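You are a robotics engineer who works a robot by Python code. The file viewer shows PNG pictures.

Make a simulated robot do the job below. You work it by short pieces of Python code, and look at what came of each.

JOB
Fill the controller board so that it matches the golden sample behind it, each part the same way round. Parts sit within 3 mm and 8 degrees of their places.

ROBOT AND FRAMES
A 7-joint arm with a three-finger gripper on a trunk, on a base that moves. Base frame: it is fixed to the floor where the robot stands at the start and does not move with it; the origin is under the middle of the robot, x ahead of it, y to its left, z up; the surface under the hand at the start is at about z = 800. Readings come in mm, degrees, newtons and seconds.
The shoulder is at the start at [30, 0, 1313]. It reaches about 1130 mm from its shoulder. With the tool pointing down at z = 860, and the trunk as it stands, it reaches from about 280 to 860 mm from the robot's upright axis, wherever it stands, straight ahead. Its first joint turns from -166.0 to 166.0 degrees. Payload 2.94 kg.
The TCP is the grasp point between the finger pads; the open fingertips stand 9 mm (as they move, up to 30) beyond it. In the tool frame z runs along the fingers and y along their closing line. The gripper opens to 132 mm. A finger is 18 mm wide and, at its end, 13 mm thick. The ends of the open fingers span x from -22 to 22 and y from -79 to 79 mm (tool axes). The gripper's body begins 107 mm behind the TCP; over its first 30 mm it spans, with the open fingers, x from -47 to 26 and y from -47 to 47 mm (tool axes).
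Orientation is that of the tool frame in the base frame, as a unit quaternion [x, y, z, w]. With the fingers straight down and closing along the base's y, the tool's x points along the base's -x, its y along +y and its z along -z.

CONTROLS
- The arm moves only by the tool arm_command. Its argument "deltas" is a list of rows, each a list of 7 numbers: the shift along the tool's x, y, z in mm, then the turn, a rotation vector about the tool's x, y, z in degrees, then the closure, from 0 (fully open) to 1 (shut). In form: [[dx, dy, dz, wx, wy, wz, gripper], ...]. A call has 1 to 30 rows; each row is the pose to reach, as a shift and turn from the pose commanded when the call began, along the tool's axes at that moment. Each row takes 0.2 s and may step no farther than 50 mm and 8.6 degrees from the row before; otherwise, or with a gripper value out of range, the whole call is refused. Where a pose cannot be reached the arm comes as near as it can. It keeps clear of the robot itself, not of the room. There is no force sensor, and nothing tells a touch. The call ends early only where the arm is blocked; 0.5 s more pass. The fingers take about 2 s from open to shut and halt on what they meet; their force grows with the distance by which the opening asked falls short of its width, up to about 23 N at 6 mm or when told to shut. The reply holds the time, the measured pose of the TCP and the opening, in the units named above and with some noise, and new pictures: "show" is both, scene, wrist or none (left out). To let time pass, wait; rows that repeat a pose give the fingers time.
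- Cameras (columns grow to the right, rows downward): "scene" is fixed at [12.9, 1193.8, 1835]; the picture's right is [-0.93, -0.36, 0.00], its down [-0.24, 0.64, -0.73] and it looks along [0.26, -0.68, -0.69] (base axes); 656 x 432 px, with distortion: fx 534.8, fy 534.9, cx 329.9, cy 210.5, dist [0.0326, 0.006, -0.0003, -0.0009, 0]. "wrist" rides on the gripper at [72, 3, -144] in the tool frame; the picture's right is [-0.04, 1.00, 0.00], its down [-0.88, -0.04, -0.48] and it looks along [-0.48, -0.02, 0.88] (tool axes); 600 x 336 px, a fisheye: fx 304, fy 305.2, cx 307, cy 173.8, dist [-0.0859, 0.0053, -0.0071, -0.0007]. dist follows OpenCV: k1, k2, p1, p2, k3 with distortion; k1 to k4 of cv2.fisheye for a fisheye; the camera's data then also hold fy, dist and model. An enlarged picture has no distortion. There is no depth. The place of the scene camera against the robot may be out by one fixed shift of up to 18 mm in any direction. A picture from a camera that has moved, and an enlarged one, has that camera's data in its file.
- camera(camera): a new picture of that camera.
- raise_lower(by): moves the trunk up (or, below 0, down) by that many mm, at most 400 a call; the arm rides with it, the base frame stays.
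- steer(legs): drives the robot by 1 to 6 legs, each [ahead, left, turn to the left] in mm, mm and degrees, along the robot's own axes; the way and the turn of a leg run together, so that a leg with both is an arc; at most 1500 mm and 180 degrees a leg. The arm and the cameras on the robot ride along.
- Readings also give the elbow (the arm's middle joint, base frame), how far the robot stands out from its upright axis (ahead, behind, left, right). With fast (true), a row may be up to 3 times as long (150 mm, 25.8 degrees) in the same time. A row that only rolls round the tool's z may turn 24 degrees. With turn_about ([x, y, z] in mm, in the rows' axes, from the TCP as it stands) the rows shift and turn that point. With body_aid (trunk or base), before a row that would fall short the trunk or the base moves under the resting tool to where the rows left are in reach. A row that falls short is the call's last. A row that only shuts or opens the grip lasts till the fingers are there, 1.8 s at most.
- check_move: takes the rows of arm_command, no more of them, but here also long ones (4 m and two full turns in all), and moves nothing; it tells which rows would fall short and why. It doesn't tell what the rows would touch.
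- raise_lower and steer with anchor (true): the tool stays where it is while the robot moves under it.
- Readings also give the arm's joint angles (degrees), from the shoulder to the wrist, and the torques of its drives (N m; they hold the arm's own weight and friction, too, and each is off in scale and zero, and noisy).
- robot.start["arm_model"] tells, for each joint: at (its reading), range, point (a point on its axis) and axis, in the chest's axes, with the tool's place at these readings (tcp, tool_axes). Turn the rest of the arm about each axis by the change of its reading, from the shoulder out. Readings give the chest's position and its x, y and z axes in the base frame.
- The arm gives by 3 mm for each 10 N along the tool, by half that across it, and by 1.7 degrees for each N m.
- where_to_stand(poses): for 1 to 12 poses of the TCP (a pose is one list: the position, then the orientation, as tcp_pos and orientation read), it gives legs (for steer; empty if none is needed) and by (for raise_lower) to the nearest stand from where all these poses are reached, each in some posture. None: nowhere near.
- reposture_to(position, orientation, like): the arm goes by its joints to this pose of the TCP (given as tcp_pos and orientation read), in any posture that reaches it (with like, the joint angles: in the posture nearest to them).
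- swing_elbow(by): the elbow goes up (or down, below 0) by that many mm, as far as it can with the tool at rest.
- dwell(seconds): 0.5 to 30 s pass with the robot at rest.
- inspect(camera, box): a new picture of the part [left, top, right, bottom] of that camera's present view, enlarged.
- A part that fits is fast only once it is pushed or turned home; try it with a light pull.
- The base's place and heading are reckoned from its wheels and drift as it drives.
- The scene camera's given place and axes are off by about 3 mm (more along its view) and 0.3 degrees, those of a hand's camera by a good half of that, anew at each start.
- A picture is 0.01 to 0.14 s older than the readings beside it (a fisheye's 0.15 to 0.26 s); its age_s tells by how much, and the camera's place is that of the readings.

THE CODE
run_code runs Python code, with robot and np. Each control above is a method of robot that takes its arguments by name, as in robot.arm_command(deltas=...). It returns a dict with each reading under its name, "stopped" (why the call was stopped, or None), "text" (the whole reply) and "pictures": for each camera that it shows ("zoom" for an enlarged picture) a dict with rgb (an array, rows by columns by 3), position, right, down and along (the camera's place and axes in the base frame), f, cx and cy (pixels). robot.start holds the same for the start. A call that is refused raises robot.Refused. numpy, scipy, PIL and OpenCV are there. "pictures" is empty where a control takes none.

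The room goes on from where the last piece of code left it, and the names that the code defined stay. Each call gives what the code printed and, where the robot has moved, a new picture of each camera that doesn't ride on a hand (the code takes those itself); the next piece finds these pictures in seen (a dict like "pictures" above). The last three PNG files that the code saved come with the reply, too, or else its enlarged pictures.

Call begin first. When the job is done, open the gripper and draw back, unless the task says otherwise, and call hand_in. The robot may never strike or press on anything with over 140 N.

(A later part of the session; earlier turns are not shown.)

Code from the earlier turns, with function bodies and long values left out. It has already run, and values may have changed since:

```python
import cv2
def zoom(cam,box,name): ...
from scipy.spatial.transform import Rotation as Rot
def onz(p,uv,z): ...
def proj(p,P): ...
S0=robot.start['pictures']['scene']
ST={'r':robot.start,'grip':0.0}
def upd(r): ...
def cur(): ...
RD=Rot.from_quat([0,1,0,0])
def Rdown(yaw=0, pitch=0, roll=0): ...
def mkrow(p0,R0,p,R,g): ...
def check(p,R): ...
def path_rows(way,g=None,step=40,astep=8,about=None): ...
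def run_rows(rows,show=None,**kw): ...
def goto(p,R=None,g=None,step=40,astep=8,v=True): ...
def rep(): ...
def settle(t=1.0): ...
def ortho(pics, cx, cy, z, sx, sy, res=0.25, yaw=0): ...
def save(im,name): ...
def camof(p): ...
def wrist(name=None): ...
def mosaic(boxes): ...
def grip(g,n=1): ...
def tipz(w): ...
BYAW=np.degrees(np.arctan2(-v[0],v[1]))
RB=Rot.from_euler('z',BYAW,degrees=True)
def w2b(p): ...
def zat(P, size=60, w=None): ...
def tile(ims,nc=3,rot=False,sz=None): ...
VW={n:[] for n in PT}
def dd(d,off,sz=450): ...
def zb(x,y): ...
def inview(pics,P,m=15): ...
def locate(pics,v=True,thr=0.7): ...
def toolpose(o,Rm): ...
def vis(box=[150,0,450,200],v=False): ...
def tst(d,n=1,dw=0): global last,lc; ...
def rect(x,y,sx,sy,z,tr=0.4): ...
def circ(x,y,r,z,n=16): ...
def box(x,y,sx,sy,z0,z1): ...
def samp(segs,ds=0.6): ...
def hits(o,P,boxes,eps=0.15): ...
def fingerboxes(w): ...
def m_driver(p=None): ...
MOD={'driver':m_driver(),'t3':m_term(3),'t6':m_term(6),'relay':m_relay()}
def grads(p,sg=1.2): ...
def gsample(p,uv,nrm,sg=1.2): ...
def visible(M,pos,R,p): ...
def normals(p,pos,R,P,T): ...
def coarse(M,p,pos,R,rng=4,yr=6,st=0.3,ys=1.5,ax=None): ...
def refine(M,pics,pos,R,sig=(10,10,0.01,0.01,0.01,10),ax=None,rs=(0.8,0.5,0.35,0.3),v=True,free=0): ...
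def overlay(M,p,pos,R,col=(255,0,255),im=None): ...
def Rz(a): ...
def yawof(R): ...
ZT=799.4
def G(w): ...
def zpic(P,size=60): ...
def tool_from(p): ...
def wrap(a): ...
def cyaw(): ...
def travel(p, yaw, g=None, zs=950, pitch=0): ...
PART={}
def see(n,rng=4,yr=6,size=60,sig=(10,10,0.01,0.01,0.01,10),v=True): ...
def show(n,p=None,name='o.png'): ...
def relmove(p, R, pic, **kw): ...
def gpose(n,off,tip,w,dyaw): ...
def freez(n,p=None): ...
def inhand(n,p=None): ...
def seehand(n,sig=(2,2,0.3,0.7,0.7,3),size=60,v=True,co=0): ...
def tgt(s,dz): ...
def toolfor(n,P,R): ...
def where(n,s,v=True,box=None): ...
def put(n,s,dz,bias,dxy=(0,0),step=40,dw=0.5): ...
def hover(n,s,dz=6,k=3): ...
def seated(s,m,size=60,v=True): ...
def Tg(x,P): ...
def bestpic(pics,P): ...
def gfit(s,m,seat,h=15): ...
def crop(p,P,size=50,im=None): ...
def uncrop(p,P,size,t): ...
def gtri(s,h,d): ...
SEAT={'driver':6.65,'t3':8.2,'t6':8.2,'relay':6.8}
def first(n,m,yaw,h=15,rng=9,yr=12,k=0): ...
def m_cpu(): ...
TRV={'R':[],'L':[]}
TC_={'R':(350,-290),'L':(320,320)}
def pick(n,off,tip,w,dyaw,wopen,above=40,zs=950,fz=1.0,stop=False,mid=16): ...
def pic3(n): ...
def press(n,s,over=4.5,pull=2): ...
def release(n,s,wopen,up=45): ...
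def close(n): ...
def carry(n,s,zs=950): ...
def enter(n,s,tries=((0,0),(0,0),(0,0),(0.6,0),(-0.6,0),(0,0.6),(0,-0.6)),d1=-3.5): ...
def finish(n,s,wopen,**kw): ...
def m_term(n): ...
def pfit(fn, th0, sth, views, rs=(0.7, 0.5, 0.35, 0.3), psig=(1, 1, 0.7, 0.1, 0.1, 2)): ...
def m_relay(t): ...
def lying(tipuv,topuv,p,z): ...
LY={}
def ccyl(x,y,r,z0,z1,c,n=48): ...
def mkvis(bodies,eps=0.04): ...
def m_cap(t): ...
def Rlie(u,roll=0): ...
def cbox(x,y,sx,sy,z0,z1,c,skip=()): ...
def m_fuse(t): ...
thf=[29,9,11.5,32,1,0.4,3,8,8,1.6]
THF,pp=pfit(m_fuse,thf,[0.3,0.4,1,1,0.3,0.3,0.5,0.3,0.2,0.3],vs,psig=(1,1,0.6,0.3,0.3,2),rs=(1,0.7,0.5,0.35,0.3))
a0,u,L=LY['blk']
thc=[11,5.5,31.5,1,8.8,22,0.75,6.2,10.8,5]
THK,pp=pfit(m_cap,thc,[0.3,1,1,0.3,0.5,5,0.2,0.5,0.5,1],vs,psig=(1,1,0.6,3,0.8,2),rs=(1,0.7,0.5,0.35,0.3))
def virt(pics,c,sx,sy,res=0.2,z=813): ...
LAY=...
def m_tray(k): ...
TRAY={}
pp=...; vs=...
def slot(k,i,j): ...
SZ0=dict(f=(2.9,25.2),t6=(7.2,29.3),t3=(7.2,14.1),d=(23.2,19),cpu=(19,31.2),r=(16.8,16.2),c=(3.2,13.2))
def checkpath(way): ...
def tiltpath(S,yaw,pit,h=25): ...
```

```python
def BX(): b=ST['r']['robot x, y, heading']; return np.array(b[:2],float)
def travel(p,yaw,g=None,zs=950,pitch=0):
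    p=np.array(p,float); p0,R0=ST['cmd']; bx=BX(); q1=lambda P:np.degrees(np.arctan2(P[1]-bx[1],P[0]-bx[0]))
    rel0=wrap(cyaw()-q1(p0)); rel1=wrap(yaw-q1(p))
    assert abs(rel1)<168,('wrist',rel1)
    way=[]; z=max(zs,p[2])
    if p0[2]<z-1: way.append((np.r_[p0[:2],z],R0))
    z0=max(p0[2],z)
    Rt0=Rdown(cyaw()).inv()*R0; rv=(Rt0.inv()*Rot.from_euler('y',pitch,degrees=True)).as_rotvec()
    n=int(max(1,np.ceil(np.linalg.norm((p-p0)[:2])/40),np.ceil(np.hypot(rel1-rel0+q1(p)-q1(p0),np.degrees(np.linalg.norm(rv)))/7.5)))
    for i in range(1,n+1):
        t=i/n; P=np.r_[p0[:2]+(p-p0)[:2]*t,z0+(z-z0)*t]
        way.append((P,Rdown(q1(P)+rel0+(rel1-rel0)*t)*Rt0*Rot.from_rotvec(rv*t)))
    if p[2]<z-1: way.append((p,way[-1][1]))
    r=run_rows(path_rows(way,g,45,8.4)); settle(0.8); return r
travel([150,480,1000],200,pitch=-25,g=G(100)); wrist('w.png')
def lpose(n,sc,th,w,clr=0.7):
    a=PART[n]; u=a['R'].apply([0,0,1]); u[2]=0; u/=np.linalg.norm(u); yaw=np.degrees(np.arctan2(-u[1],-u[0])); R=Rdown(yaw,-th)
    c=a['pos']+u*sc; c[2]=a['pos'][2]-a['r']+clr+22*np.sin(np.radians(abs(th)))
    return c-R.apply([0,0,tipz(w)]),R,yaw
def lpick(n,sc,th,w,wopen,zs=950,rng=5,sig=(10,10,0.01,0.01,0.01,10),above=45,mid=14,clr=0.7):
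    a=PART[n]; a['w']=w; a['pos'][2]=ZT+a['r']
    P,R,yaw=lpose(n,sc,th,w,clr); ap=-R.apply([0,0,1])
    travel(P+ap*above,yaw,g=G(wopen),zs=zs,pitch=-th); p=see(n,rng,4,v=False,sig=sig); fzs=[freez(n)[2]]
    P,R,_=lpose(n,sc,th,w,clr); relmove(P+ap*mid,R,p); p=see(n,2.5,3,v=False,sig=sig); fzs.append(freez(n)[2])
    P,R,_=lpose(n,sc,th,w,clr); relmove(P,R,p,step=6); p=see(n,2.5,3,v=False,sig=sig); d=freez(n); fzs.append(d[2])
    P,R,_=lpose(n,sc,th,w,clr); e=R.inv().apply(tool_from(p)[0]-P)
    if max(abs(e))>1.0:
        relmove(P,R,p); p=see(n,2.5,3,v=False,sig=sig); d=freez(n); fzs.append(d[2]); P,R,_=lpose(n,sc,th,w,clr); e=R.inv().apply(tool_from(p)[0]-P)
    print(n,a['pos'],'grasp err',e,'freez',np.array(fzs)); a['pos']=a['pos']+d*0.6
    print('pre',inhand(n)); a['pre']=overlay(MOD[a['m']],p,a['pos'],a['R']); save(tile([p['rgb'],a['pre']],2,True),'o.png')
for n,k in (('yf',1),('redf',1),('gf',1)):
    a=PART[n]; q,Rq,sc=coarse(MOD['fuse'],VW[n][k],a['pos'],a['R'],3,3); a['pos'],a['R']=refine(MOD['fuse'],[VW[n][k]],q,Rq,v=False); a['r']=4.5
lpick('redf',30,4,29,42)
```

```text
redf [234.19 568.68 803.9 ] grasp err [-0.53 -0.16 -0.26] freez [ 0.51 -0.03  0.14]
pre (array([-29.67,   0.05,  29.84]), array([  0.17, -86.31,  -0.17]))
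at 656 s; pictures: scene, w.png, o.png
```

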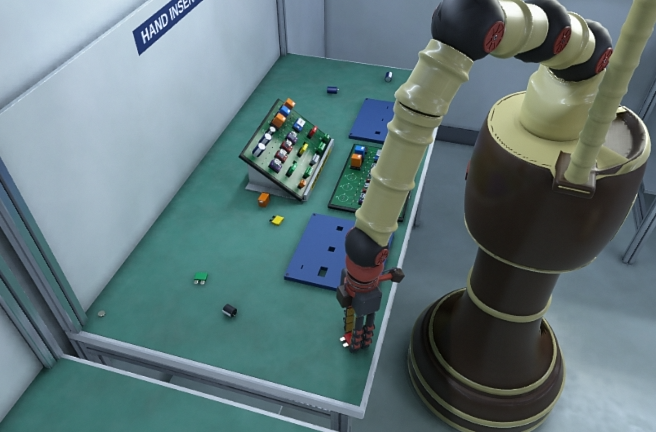

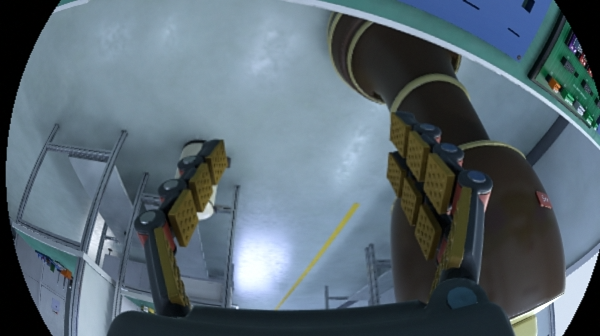

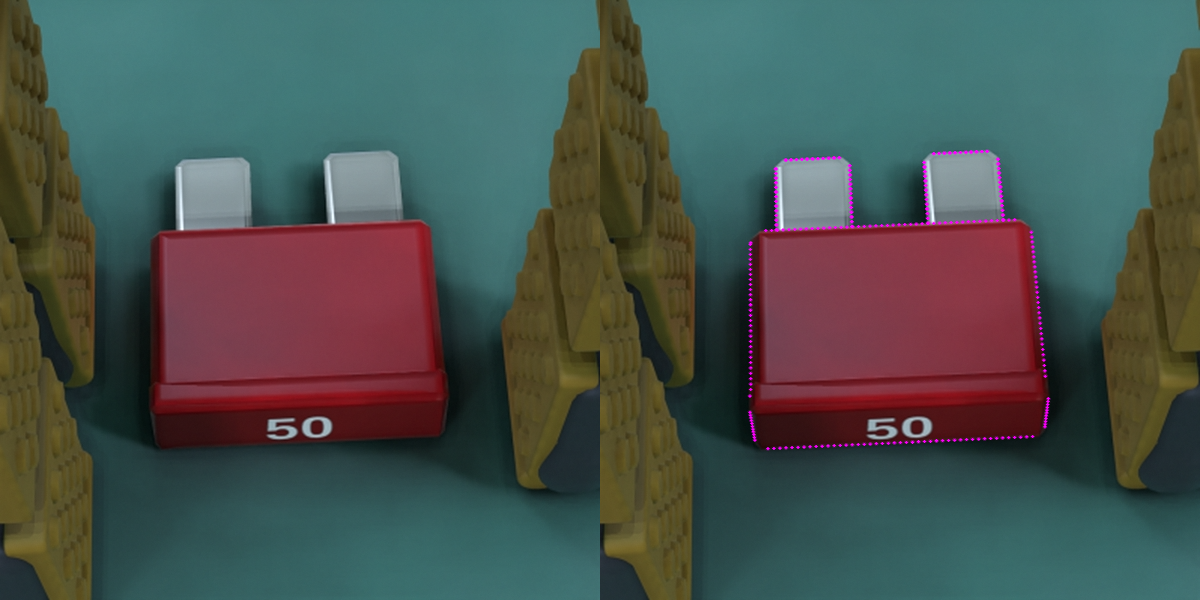

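```python
n='redf'; a=PART[n]
grip(G(22)); settle(0.5); print('width',ST['r']['gripper_width'])
p1=seehand(n,sig=(1,2,0.5,1,1,3),co=2); im1=overlay(MOD['fuse'],p1,a['pos'],a['R'])
goto(ST['cmd'][0]+[0,0,20],step=7,v=False); settle(0.5); p2=seehand(n,sig=(1,1,1,1,2,3),co=1.5); print('width',ST['r']['gripper_width'])
save(tile([im1,overlay(MOD['fuse'],p2,a['pos'],a['R'])],2,True),'o.png')
uv=proj(S0,a['pos']-[5,8,0])[0]; zoom('scene',[int(uv[0]-30),int(uv[1]-30),int(uv[0]+30),int(uv[1]+15)],'z1.png')
```

```text
width 29.3
fit n 268/274 med 0.024 d [ 0.07  0.02  0.07  0.26 -0.16  0.18]
inhand (array([-29.2 ,  -0.13,  29.91]), array([  0.51, -86.47,  -0.22]))
fit n 294/298 med 0.044 d [-0.46 -0.06  0.8  -0.41 -0.92 -0.39]
inhand (array([-29.67,  -0.19,  30.71]), array([ -0.11, -87.39,  -0.22]))
width 29.3
at 660 s; pictures: scene, o.png, z1.png
```

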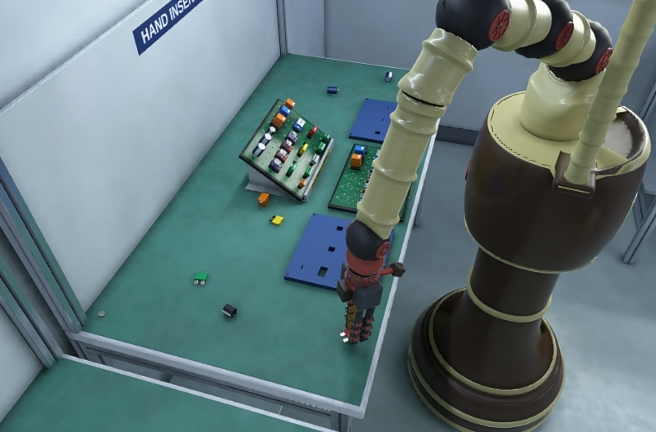

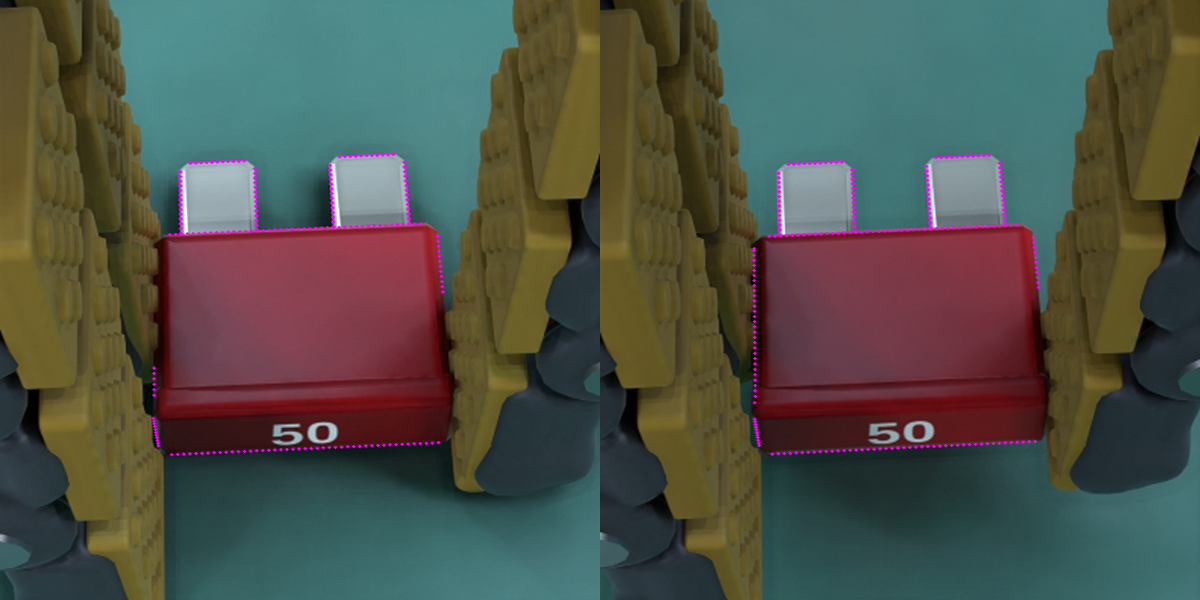

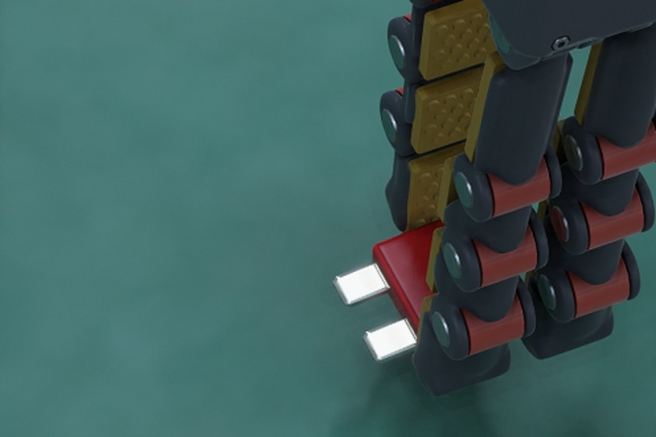

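```python
travel([270,316,900],130,zs=900,pitch=0)
def base_by(dx,dy=0,anchor=True):
    r=upd(robot.steer(legs=[[dx,dy,0]],anchor=anchor)); 
    if r['stopped']: print(r['text'])
    settle(1.5); ST['cmd']=cur(); print('base',ST['r']['robot x, y, heading'],'tcp',cur()[0],ST['r']['joint angles'])
base_by(-160)
seehand(n,sig=(1,1,1,1,2,3),co=1.5)
for j in (1,0,-1): print(j,checkpath(tiltpath(slot('L',0,j),184,86)))
show(n)
```

```text
base [-283.2, -0.3, -0.2] tcp [264.8 309.1 895.6] [-30.8, 51.3, 3.2, 100.0, 0.2, 24.4, -99.8]
fit n 289/291 med 0.036 d [ 0.37  0.13  0.21 -0.31  2.77  0.11]
inhand (array([-29.3 ,  -0.06,  30.91]), array([ -0.28, -84.62,   0.11]))
1 every row is in reach
0 every row is in reach
-1 every row is in reach
at 670 s; pictures: scene, o.png
```

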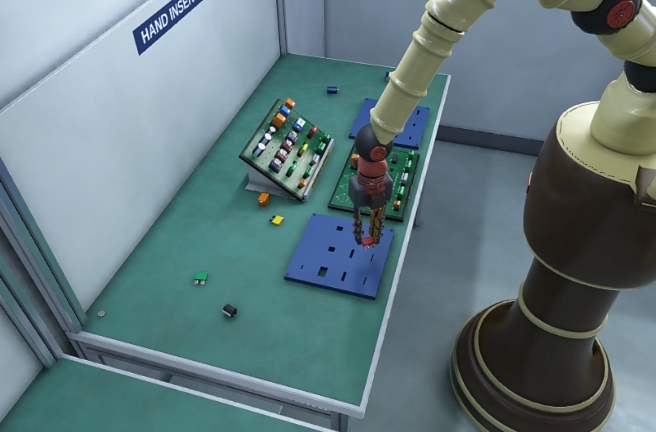

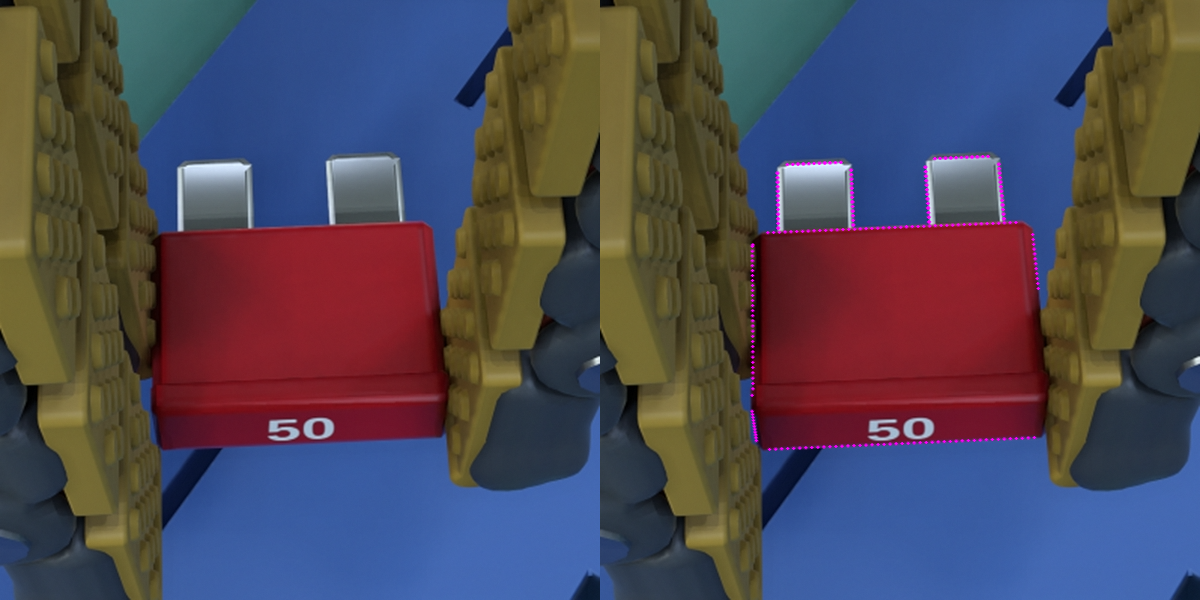

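```python
_tgt=tgt; _where=where
def tgt(s,dz):
    if isinstance(s,tuple): return slot(*s[:3])+[0,0,dz],RB*Rz(s[3])
    return _tgt(s,dz)
DR={'off':np.zeros(3)}
def locate_tray(k,box,rng=0):
    p=mosaic([box])[0]; p['gw']=ST['r']['gripper_width']; T=TRAY[k]; M=MOD['tray'+k]
    q,Rq=T['pos']+DR.get(k,np.zeros(3)),T['R']
    q,Rq,sc=coarse(M,p,q,Rq,rng or 2.4,0.6 if rng else 0,0.3,0.3)
    q,Rq=refine(M,[p],q,Rq,(3,3,2,0.25,0.25,0.5),rs=(1.0,0.7,0.5,0.4),v=bool(rng)); DR[k]=(q-T['pos'])*[1,1,0.5]
    ST['trayim']=overlay(M,p,q,Rq)
    D=T['R']*Rq.inv(); o,Rm=camof(p); return p,T['pos']+D.apply(o-q),D.as_matrix()@Rm
TBOX=[170,20,450,260]
def where(n,s,v=True,box=None,rng=0):
    if not isinstance(s,tuple): return _where(n,s,v,box)
    p,o,Rm=locate_tray(s[0],box or TBOX,rng); tp,tR=toolpose(o,Rm); a=PART[n]; ST['vt']=(tp,tR); ST['lp']=[dict(rgb=ST['trayim'])]
    q=tp+tR.apply(a['hp']); Rq=tR*a['hR']; P,R=tgt(s,0)
    e=RB.inv().apply(q-P); er=(RB.inv()*Rq*R.inv()*RB).as_rotvec(degrees=True); pc,Rc=ST['cmd']; ST['bias']=(tp-pc,tR*Rc.inv())
    if v: print(s,'off',e,'rot',er,'bias',tp-pc)
    return e,er
a=PART[n]; a['hp']=np.array([-29.3,-0.1,30.1]); a['hR']=Rot.from_rotvec([0,-86.5,0],degrees=True)*RD
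SGL=(1,1,0.15,0.7,0.2,2)
seehand(n,sig=SGL)
s=('L',0,0,180)
def upright(n,s,dz=35,zs=930):
    tp,tR=toolfor(n,*tgt(s,dz)); v=tR.apply([0,1,0]); yaw=np.degrees(np.arctan2(-v[0],v[1])); S=tgt(s,0)[0]
    travel(np.r_[S[:2],zs+20],yaw,zs=zs)
    way=[(tp+[0,0,50],tR),(tp,tR)]; t=checkpath(way); print(t)
    assert 'every' in t
    run_rows(path_rows(way,None,25,5)); settle(1); rep()
upright(n,s); seehand(n,sig=SGL); where(n,s,rng=9); pic3(n); wrist('w.png')
```

```text
fit n 251/290 med 0.045 d [-0.03  0.05  0.03 -0.01  0.01 -0.15]
inhand (array([-29.33,  -0.05,  30.13]), array([ -0.13, -86.48,  -0.11]))
every row is in reach
tcp [214.  313.3 880. ] err [-1.8   0.55  1.42] rot [-0.03 -0.04 -0.03] w 28.8 q [-55.2, 39.7, 81.6, 58.6, -129.1, 86.6, 0.3]
fit n 261/261 med 0.042 d [ 0.05 -0.21 -0.01 -0.07 -0.03  0.62]
inhand (array([-29.28,  -0.27,  30.13]), array([  0.29, -86.51,   0.44]))
fit n 1906/2036 med 0.062 d [-1.47 -0.57  1.14  0.13  0.13  0.19]
('L', 0, 0, 180) off [-3.64  0.19 33.8 ] rot [ 0.43  0.07 -0.23] bias [-3.61 -0.12 -1.22]
at 679 s; pictures: scene, o.png, w.png
```

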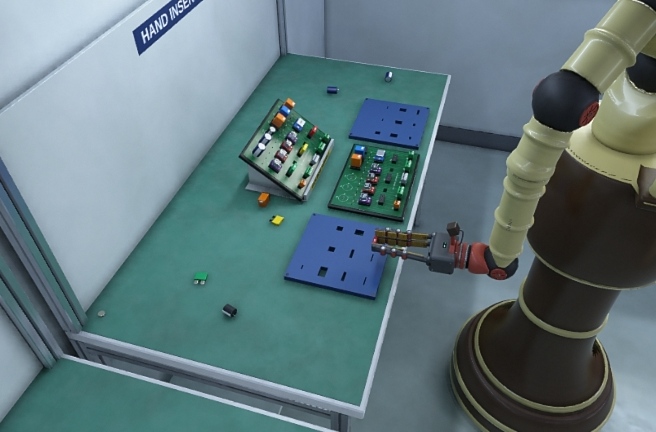

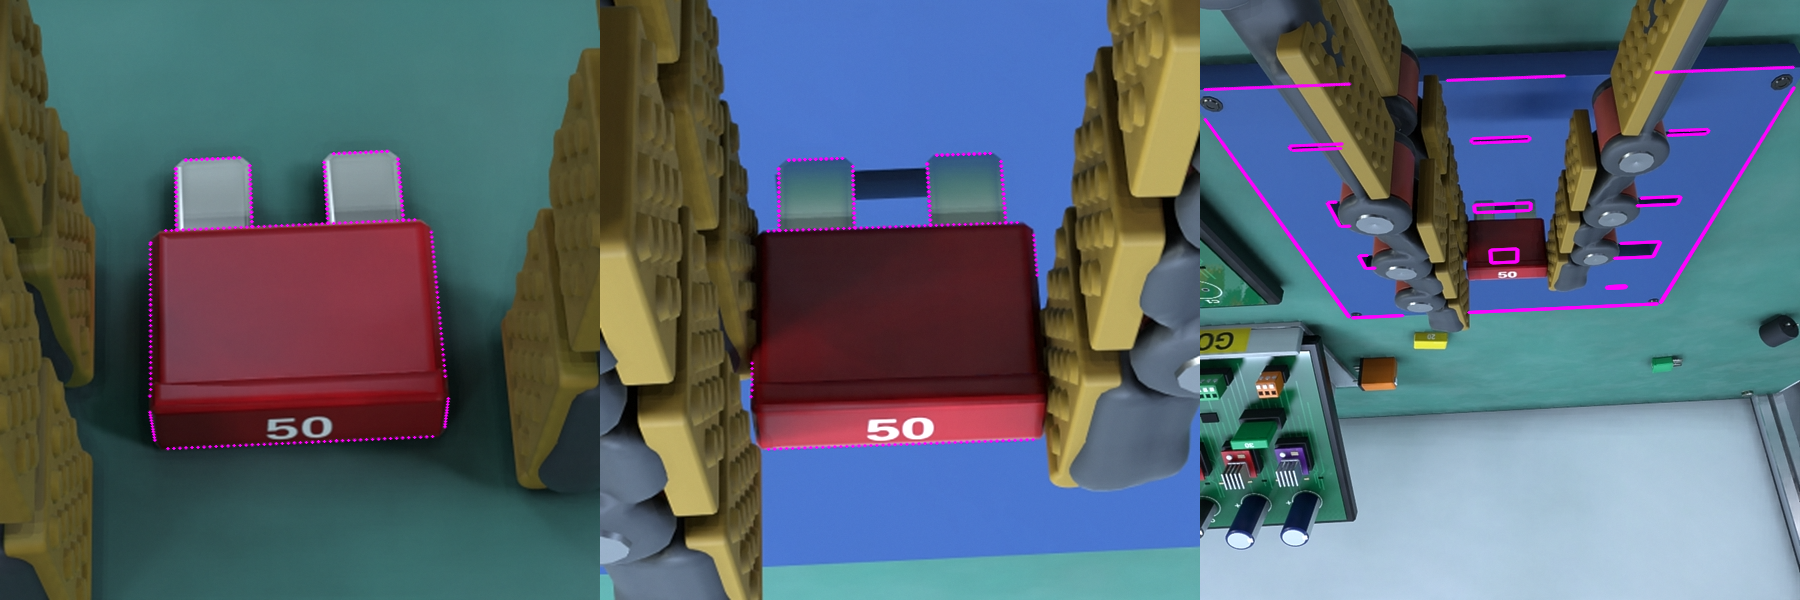

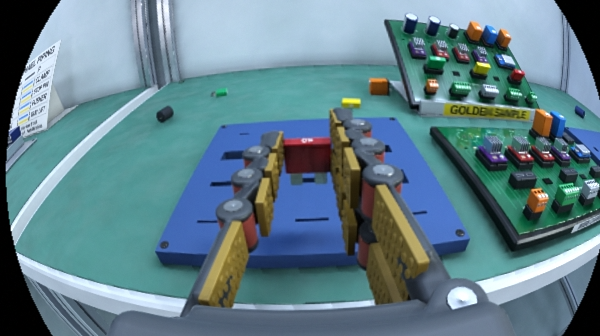

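```python
put(n,s,18,ST['bias'],step=10); where(n,s,rng=3)
a['b']=hover(n,s,3,3); seehand(n,sig=SGL); where(n,s)
def tile2(n,name='o.png'):
    a=PART[n]; save(tile([overlay(MOD[a['m']],a['pic'],a['pos'],a['R']),ST['lp'][0]],2,False),name)
tile2(n)
def szoom(P,h=12,name='z1.png'):
    uv=proj(S0,np.array(P)-SOFF)[0]; return zoom('scene',[int(uv[0]-h*1.5),int(uv[1]-h),int(uv[0]+h*1.5),int(uv[1]+h)],name)
SOFF=np.array([5,8,0.]); szoom(tgt(s,12)[0],18)
```

```text
fit n 2016/2153 med 0.062 d [-1.39 -0.63  0.95  0.19  0.05  0.11]
('L', 0, 0, 180) off [ 0.19 -0.16 18.06] rot [-0.1  -0.   -0.24] bias [-3.42 -0.09 -1.17]
('L', 0, 0, 180) off [ 0.4  -0.09  9.49] rot [-0.19  0.07  0.22] bias [-2.98 -0.16 -0.64]
('L', 0, 0, 180) off [0.51 0.6  6.54] rot [-0.19  0.07  0.2 ] bias [-2.47  0.49 -0.06]
('L', 0, 0, 180) off [-0.13 -0.27  4.48] rot [ 0.39 -0.21 -0.29] bias [-2.69  0.13 -0.18]
('L', 0, 0, 180) off [-0.35  1.1   2.85] rot [-0.    0.01 -0.09] bias [-3.    1.42 -0.27]
fit n 261/261 med 0.032 d [ 0.01 -0.02  0.    0.01 -0.02  0.02]
inhand (array([-29.28,  -0.28,  30.13]), array([  0.31, -86.53,   0.44]))
('L', 0, 0, 180) off [-0.32  1.09  2.84] rot [ 0.02  0.03 -0.07] bias [-2.98  1.4  -0.29]
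at 684 s; pictures: scene, o.png, z1.png
```

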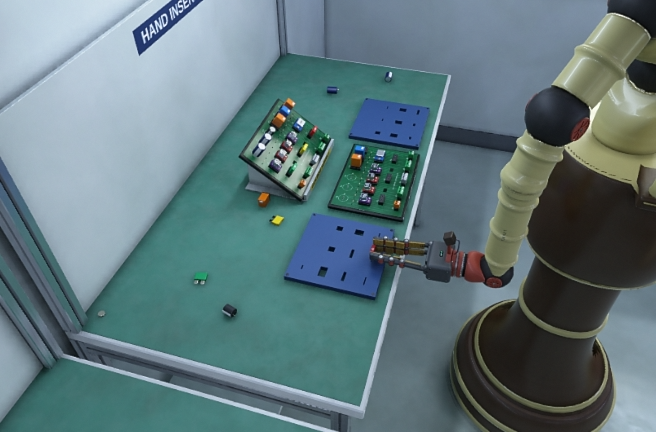

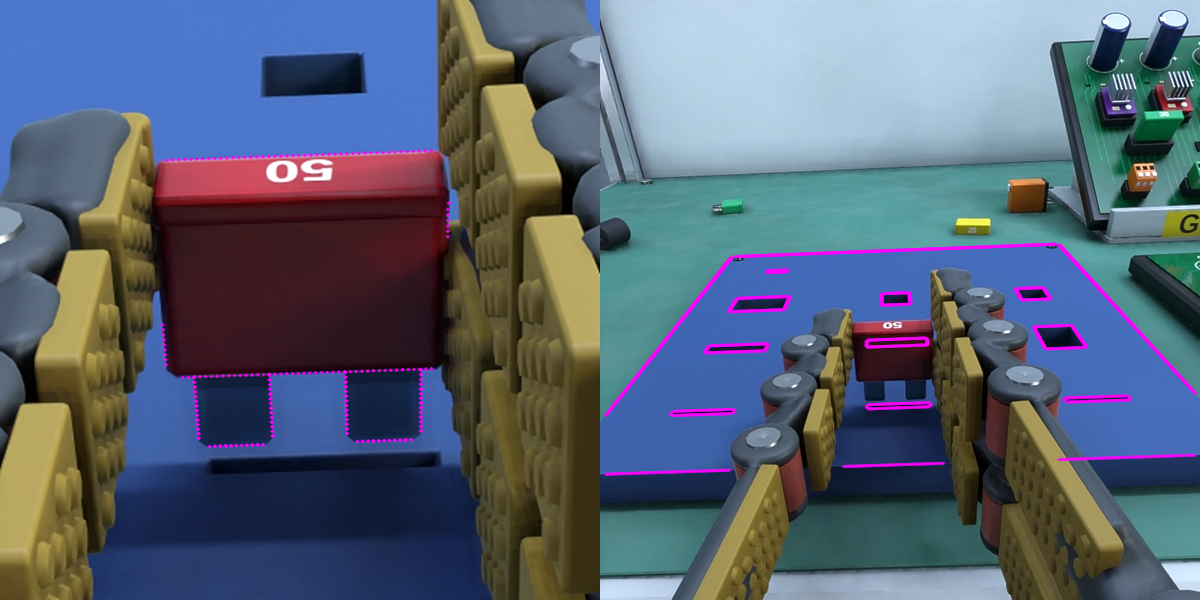

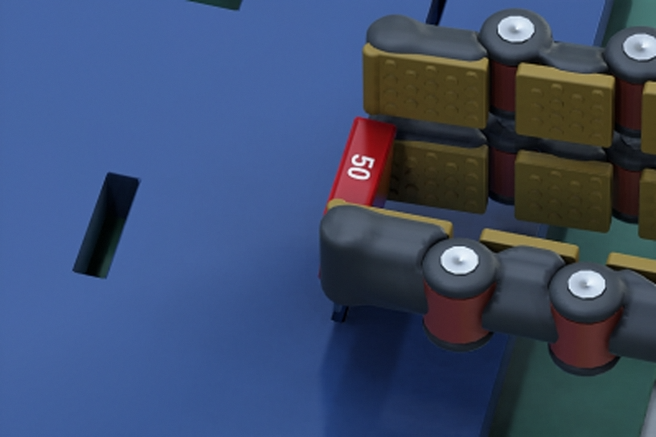

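```python
def enter(n,s,tries=((0,0),(0,0),(0,0),(0.6,0),(-0.6,0),(0,0.6),(0,-0.6)),d1=-3.5,sg=(0.4,1,0.5,0.5,0.5,3)):
    a=PART[n]
    for dxy in tries:
        put(n,s,d1,a['b'],dxy,step=2.5); seehand(n,sig=sg,v=False); print('enter',end=' '); e,er=where(n,s)
        if e[2]<d1+1.3: return True
        put(n,s,2.5,a['b'],step=3); seehand(n,sig=sg,v=False); where(n,s,v=False)
        a['b']=((a['b'][0]*3+ST['bias'][0])/4,ST['bias'][1])
    return False
print(enter(n,s,tries=((0,0),(0,0),(0,0)),d1=-3,sg=SGL)); print(inhand(n)); tile2(n); szoom(tgt(s,12)[0],18)
```

```text
enter ('L', 0, 0, 180) off [-0.6  -0.15 -3.21] rot [ 0.07  0.02 -0.12] bias [-3.32  0.51 -0.37]
True
(array([-29.27,  -0.29,  30.15]), array([  0.32, -86.51,   0.5 ]))
at 686 s; pictures: scene, o.png, z1.png
```

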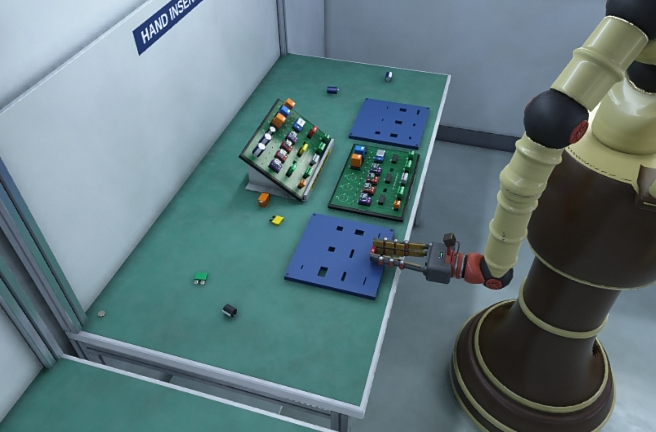

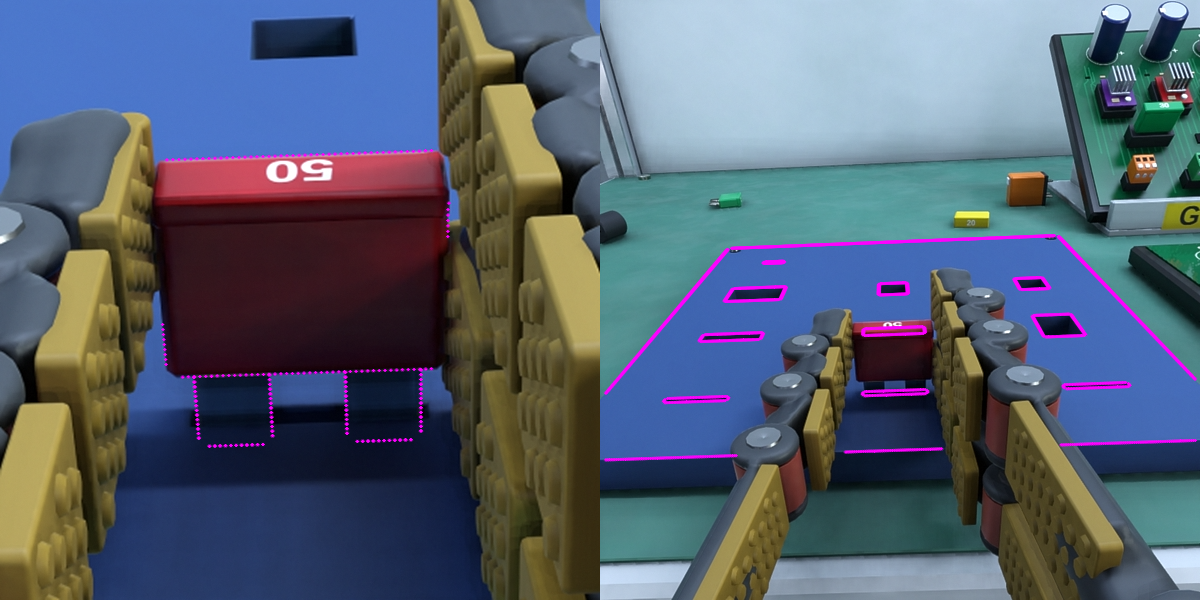

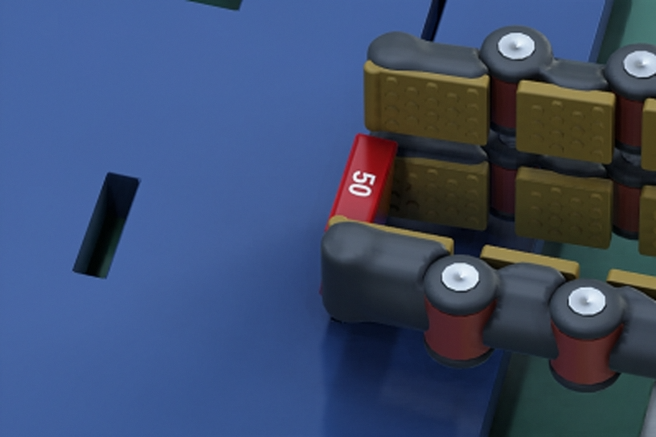

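```python
def letgo(n,s,depth,wopen,seat,dxy=(0,0)):
    a=PART[n]; put(n,s,-depth,a['b'],dxy,step=2.5); where(n,s)
    grip(G(wopen)); settle(0.5); p,R=ST['cmd']
    goto(p+[0,0,2]-R.apply([0,0,20]),step=8,v=False); settle(0.5)
    a['pos'],a['R']=tgt(s,-seat); im=zat(a['pos']+[0,0,20],70)['rgb']
    goto(ST['cmd'][0]+[0,0,70],step=25,v=False); return im
def vertical(z=950):
    p,R=ST['cmd']; c=p+R.apply([0,0,25]); way=[(np.r_[c[:2],max(z,p[2])],Rdown(cyaw()))]; t=checkpath(way); assert 'every' in t,t
    run_rows(path_rows(way,None,30,7)); settle(0.5)
im=letgo(n,s,5.5,42,10.9,(-0.2,0)); save(im,'z1.png'); vertical()
def m_fuse_up(t):
    M=m_fuse(t); W,T,zb_,H,c,lw=t[:6]
    M['segs']=M['segs']+[g for g in rect(0,0,T+lw-0.7,W+lw-0.7,H-0.25,1)][:2]
    return M
MOD['fuseup']=m_fuse_up(THF); a['m']='fuseup'; a['h']=26; SEAT['fuseup']=12
pick(n,(0,0),15,9,-90,22,above=40,fz=0,stop=True,mid=20); save(tile([a['pic']['rgb'],a['pre']],2,True),'o.png')
```

```text
('L', 0, 0, 180) off [-0.38 -0.31 -5.42] rot [ 0.06  0.03 -0.13] bias [-2.86  0.39 -0.07]
redf [245.08 314.75 801.56] yaw -176.0 grasp err [-0.21 -1.05 -0.54] freez [2.65 1.72 2.5 ]
pre (array([-0.01,  1.03, 43.51]), array([  0.25,  -0.2 , -89.77]))
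at 703 s; pictures: scene, z1.png, o.png
```

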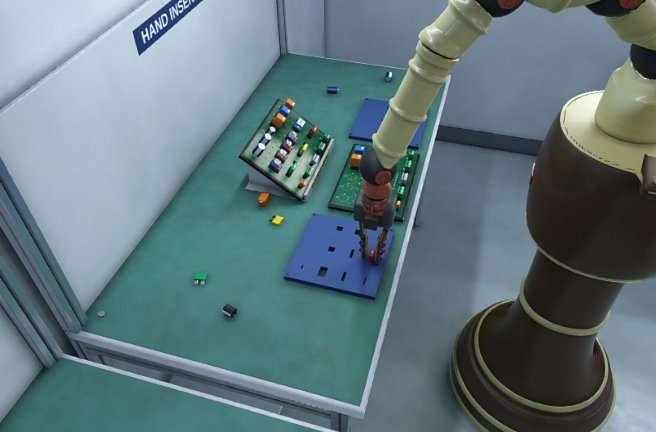

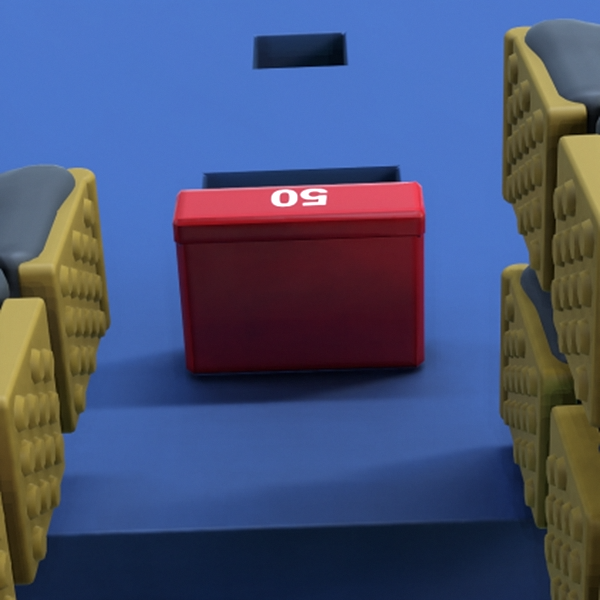

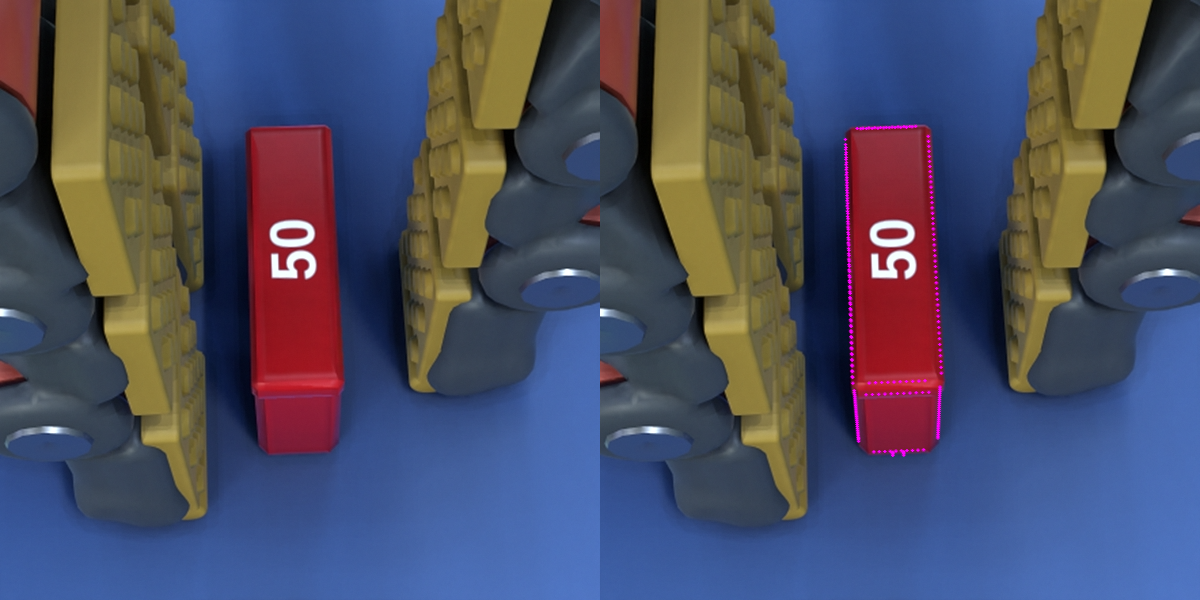

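```python
vs=[]
for k,nn_ in ((1,'yf'),(2,'yf'),(1,'gf')):
    b_=PART[nn_]; p=VW[nn_][k]; q,Rq,sc=coarse(MOD['fuse'],p,b_['pos'],b_['R'],4,3,0.2,1.5); vs.append((p,q,Rq))
vs.append((a['pic'],a['pos'],a['R']))
THF2,pp=pfit(m_fuse,[29,9,11.3,32.2,1,0.4,3,8,8,1.6],[0.1,0.2,1,1,0.3,0.3,0.5,0.2,0.1,0.2],vs,psig=(1,1,0.6,0.3,0.3,2),rs=(0.7,0.5,0.35,0.3))
print(pp[-1][0])
MOD['fuse']=m_fuse(THF2); MOD['fuseup']=m_fuse(THF2)
ims=[overlay(MOD['fuse'],v[0],*q) for v,q in zip(vs,pp)]
for s_ in ('F1','F2','F3'): q,Rq,ps=gfit(s_,'fuseup',12,26)
save(tile(ims,2,True),'o.png')
save(tile([crop(p,q+[0,0,22],50,overlay(MOD['fuseup'],p,q,Rq)) for p in ps],4,True),'o2.png')
```

```text
theta [28.91  8.74 10.74 32.38  1.17  0.28  3.13  7.97  7.98  1.48] med 0.04144476258282639
[245.19 314.49 802.02]
F1 golden [ -0.08  -0.24 -10.78] [-0.63  0.41  0.15]
F2 golden [ -0.12  -0.15 -10.64] [-0.43  0.42  0.06]
F3 golden [ -0.16   0.78 -10.3 ] [ 1.26  0.84 -0.54]
at 703 s; pictures: o.png, o2.png
```

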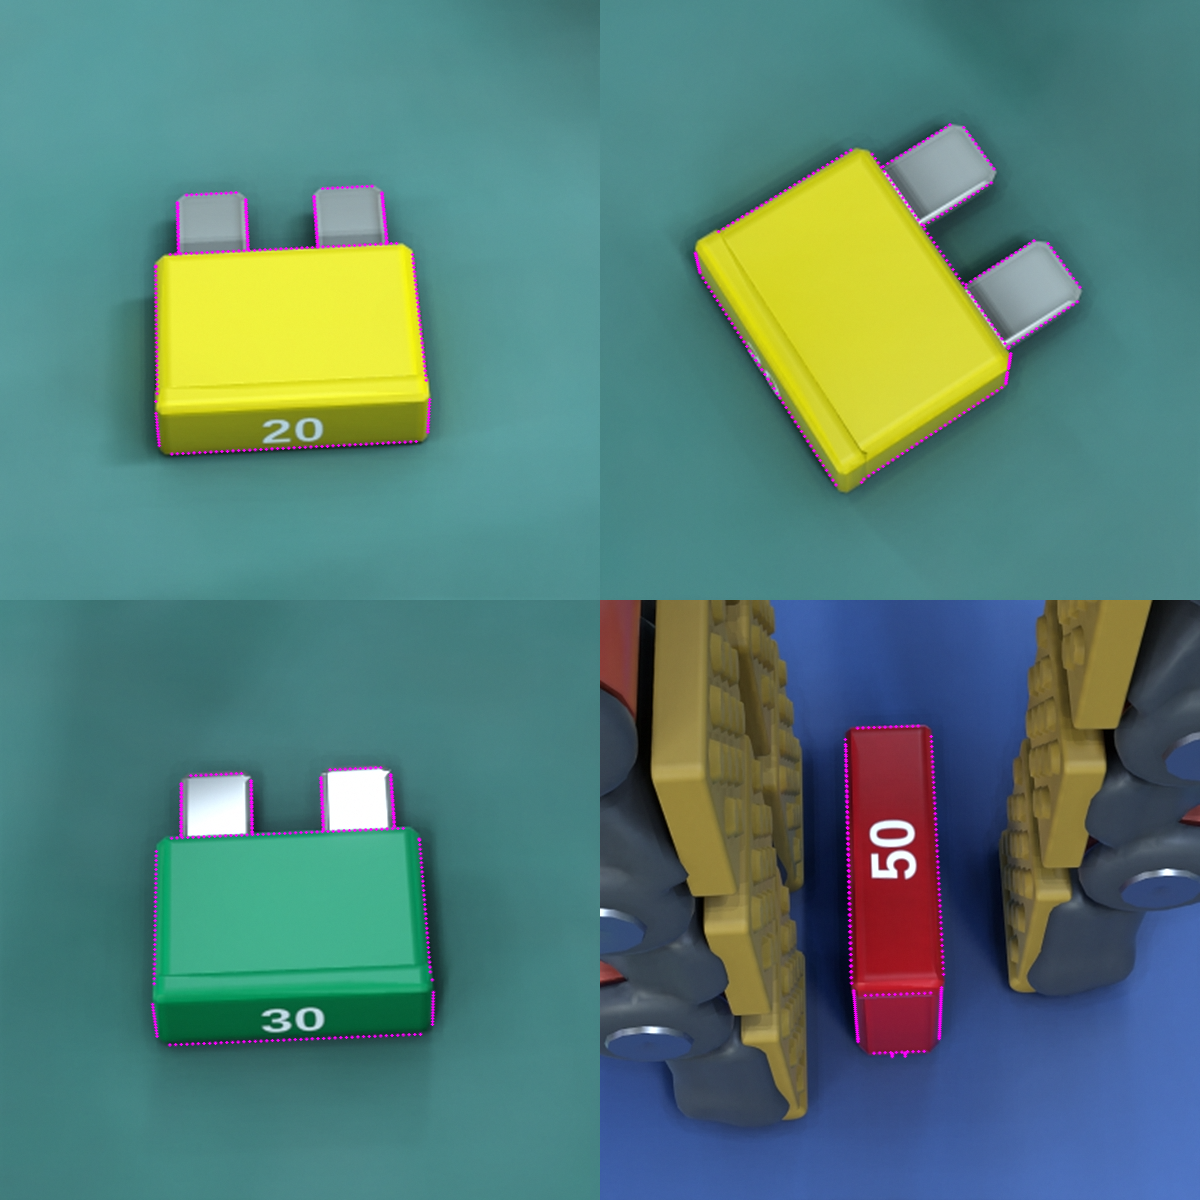

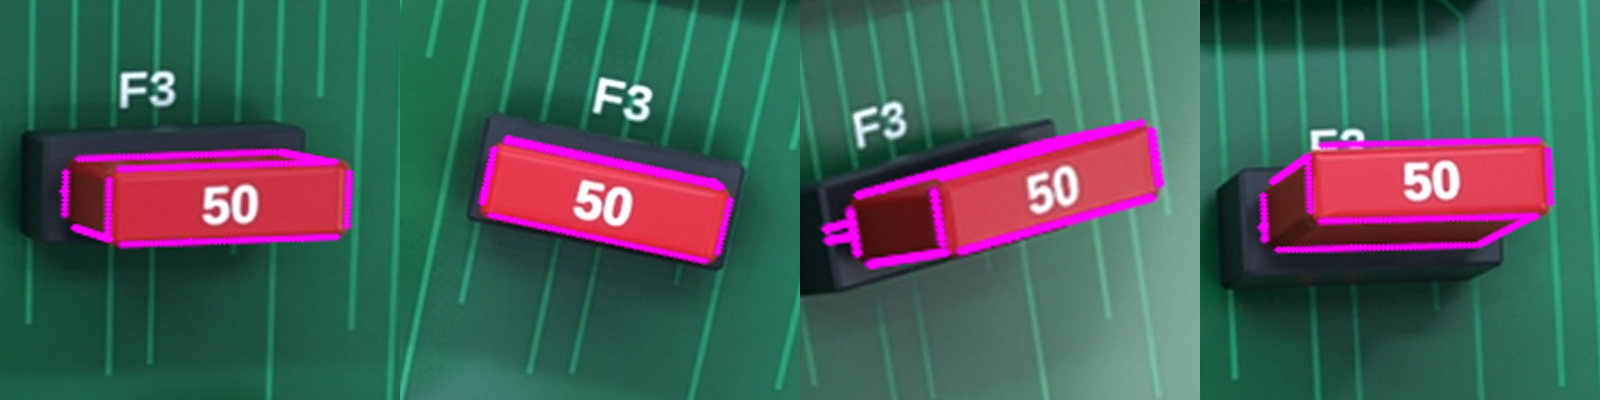

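```python
def learn_text(n,z,half=(3.5,6),res=0.05):
    a=PART[n]; p=a['pic']; xs=np.arange(-half[0],half[0],res); ys=np.arange(-half[1],half[1],res); X,Y=np.meshgrid(xs,ys,indexing='ij')
    uv=proj(p,a['pos']+a['R'].apply(np.stack([X,Y,np.full_like(X,z)],-1).reshape(-1,3))).reshape(*X.shape,2).astype(np.float32)
    im=cv2.remap(p['rgb'],uv[...,0],uv[...,1],cv2.INTER_CUBIC).min(2).astype(np.float32); im=cv2.GaussianBlur(im,(0,0),1.5)
    th=(np.percentile(im,30)+np.percentile(im,97))/2; cs,_=cv2.findContours((im>th).astype(np.uint8),cv2.RETR_LIST,cv2.CHAIN_APPROX_NONE); segs=[]
    for c in cs:
        c=c[::8,0]
        if len(c)<5: continue
        P=np.stack([xs[c[:,1]],ys[c[:,0]],np.full(len(c),z)],1); segs+=[(P[i],P[i+1]) for i in range(len(P)-1)]
    M=dict(MOD['fuse']); M['segs']=M['segs']+segs; MOD['f_'+n]=M; a['m']='f_'+n; SEAT[a['m']]=10.6
    allp=np.array([s_[0] for s_ in segs]); print('text',len(segs),allp.min(0),allp.max(0))
SG=(0.4,1,1.0,0.5,0.5,3)
def carry(n,s,zs=950):
    a=PART[n]; tp,tR=toolfor(n,*tgt(s,35)); v=tR.apply([0,1,0])
    travel(tp,np.degrees(np.arctan2(-v[0],v[1])),zs=zs); seehand(n,sig=SG,co=1.8); where(n,s)
    a['b']=hover(n,s,4,3); seehand(n,sig=SG); where(n,s); pic3(n)
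a['pos'],a['R']=pp[-1]; print(inhand(n)); learn_text(n,THF2[3]+0.05); a['pre']=overlay(MOD[a['m']],a['pic'],a['pos'],a['R'])
close(n); carry(n,'F3')
```

```text
(array([ 0.26,  0.94, 43.05]), array([  0.23,  -0.19, -89.54]))
text 94 [-2.3  -3.2  32.43] [ 2.2   3.3  32.43]
width 9.1
(array([-0.57, -0.29, 43.04]), array([  0.16,  -0.21, -89.78]))
fit n 288/291 med 0.035 d [ 0.01  0.05  0.09 -0.12  0.07 -0.04]
inhand (array([-0.56, -0.25, 43.12]), array([  0.01,  -0.25, -89.82]))
width 9.1
fit n 285/290 med 0.043 d [-0.02 -0.35  0.06  0.1  -0.03  1.44]
inhand (array([-0.58, -0.3 , 43.18]), array([  0.12,  -0.19, -89.88]))
F3 off [ 0.25  1.54 36.71] rot [-0.27  0.02 -0.21] bias [0.12 1.74 1.77]
F3 off [-0.17 -0.35 10.33] rot [ 0.01 -0.12 -0.24] bias [-0.11  1.37  2.1 ]
F3 off [-0.8   0.25  7.39] rot [ 0.   -0.12 -0.22] bias [-1.02  1.56  2.49]
F3 off [-0.43 -0.28  5.72] rot [-0.02 -0.07  0.28] bias [-1.48  1.26  2.71]
F3 off [-0.55  0.51  3.92] rot [-0.02  0.02 -0.24] bias [-1.82  1.89  2.52]
fit n 266/272 med 0.043 d [ 0.13 -0.03 -0.12  0.08  0.11  0.21]
inhand (array([-0.45, -0.33, 43.07]), array([  0.1 ,  -0.04, -89.67]))
F3 off [-0.58  0.64  4.05] rot [ 0.09  0.1  -0.44] bias [-1.82  1.89  2.53]
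at 720 s; pictures: scene, o.png
```

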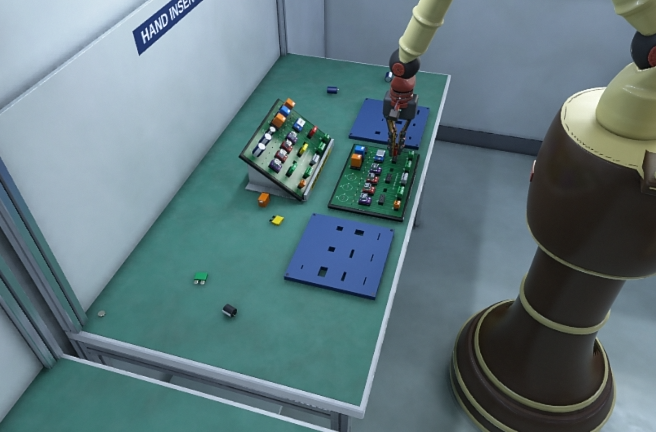

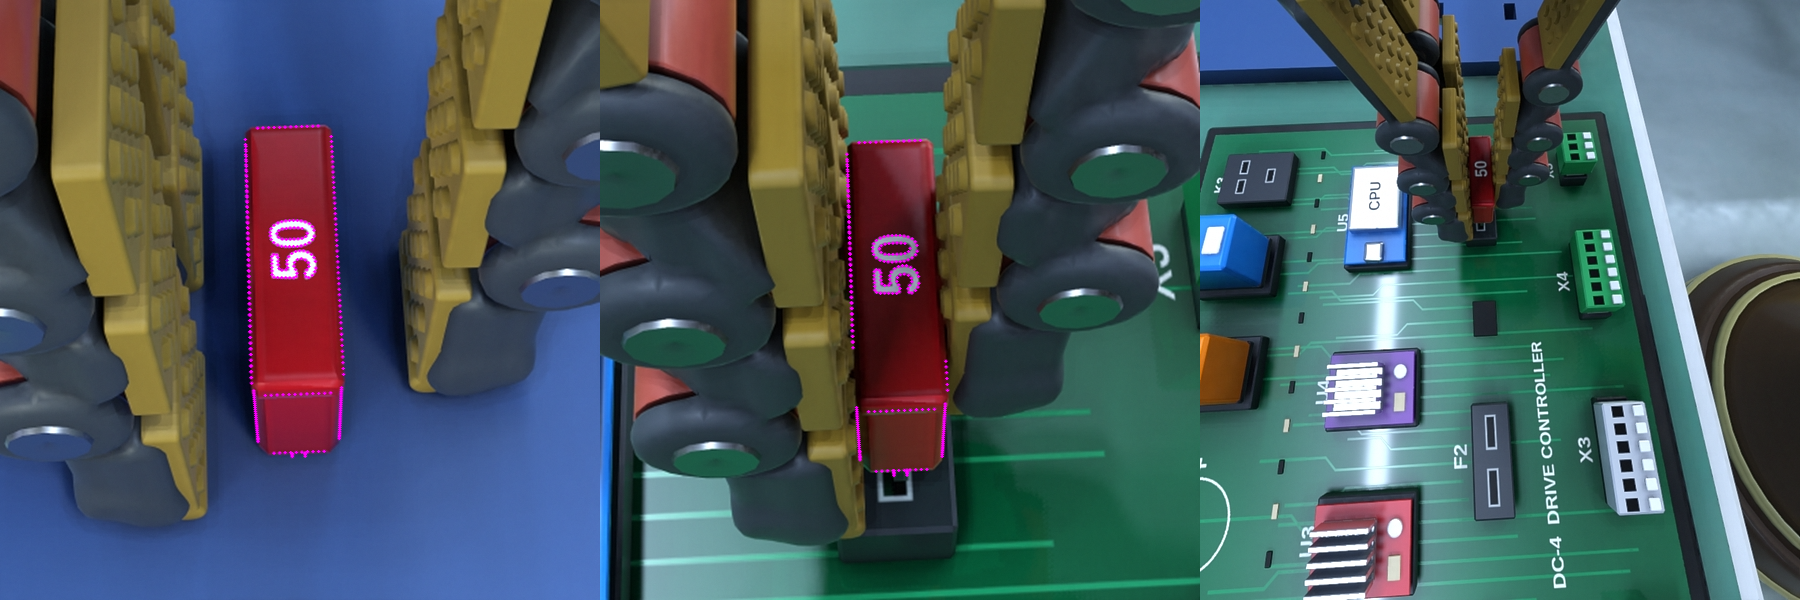

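```python
finish('redf','F3',19)
```

```text
enter F3 off [-0.04 -0.03 -4.29] rot [0.23 0.2  0.05] bias [-1.34  1.36  1.69]
push F3 off [  0.1   -0.   -11.13] rot [0.39 0.19 0.2 ] bias [-1.19  1.36  6.52]
pull F3 off [  0.08   0.01 -11.11] rot [0.37 0.15 0.1 ] bias [-1.2   1.35  0.6 ]
overtravel 4.0, tool rose 0.02 under a pull of 2.0 mm
F3 seat [  0.11  -0.03 -11.15] [0.28 0.09 0.22] score 3.52
at 728 s; pictures: scene, o.png
```

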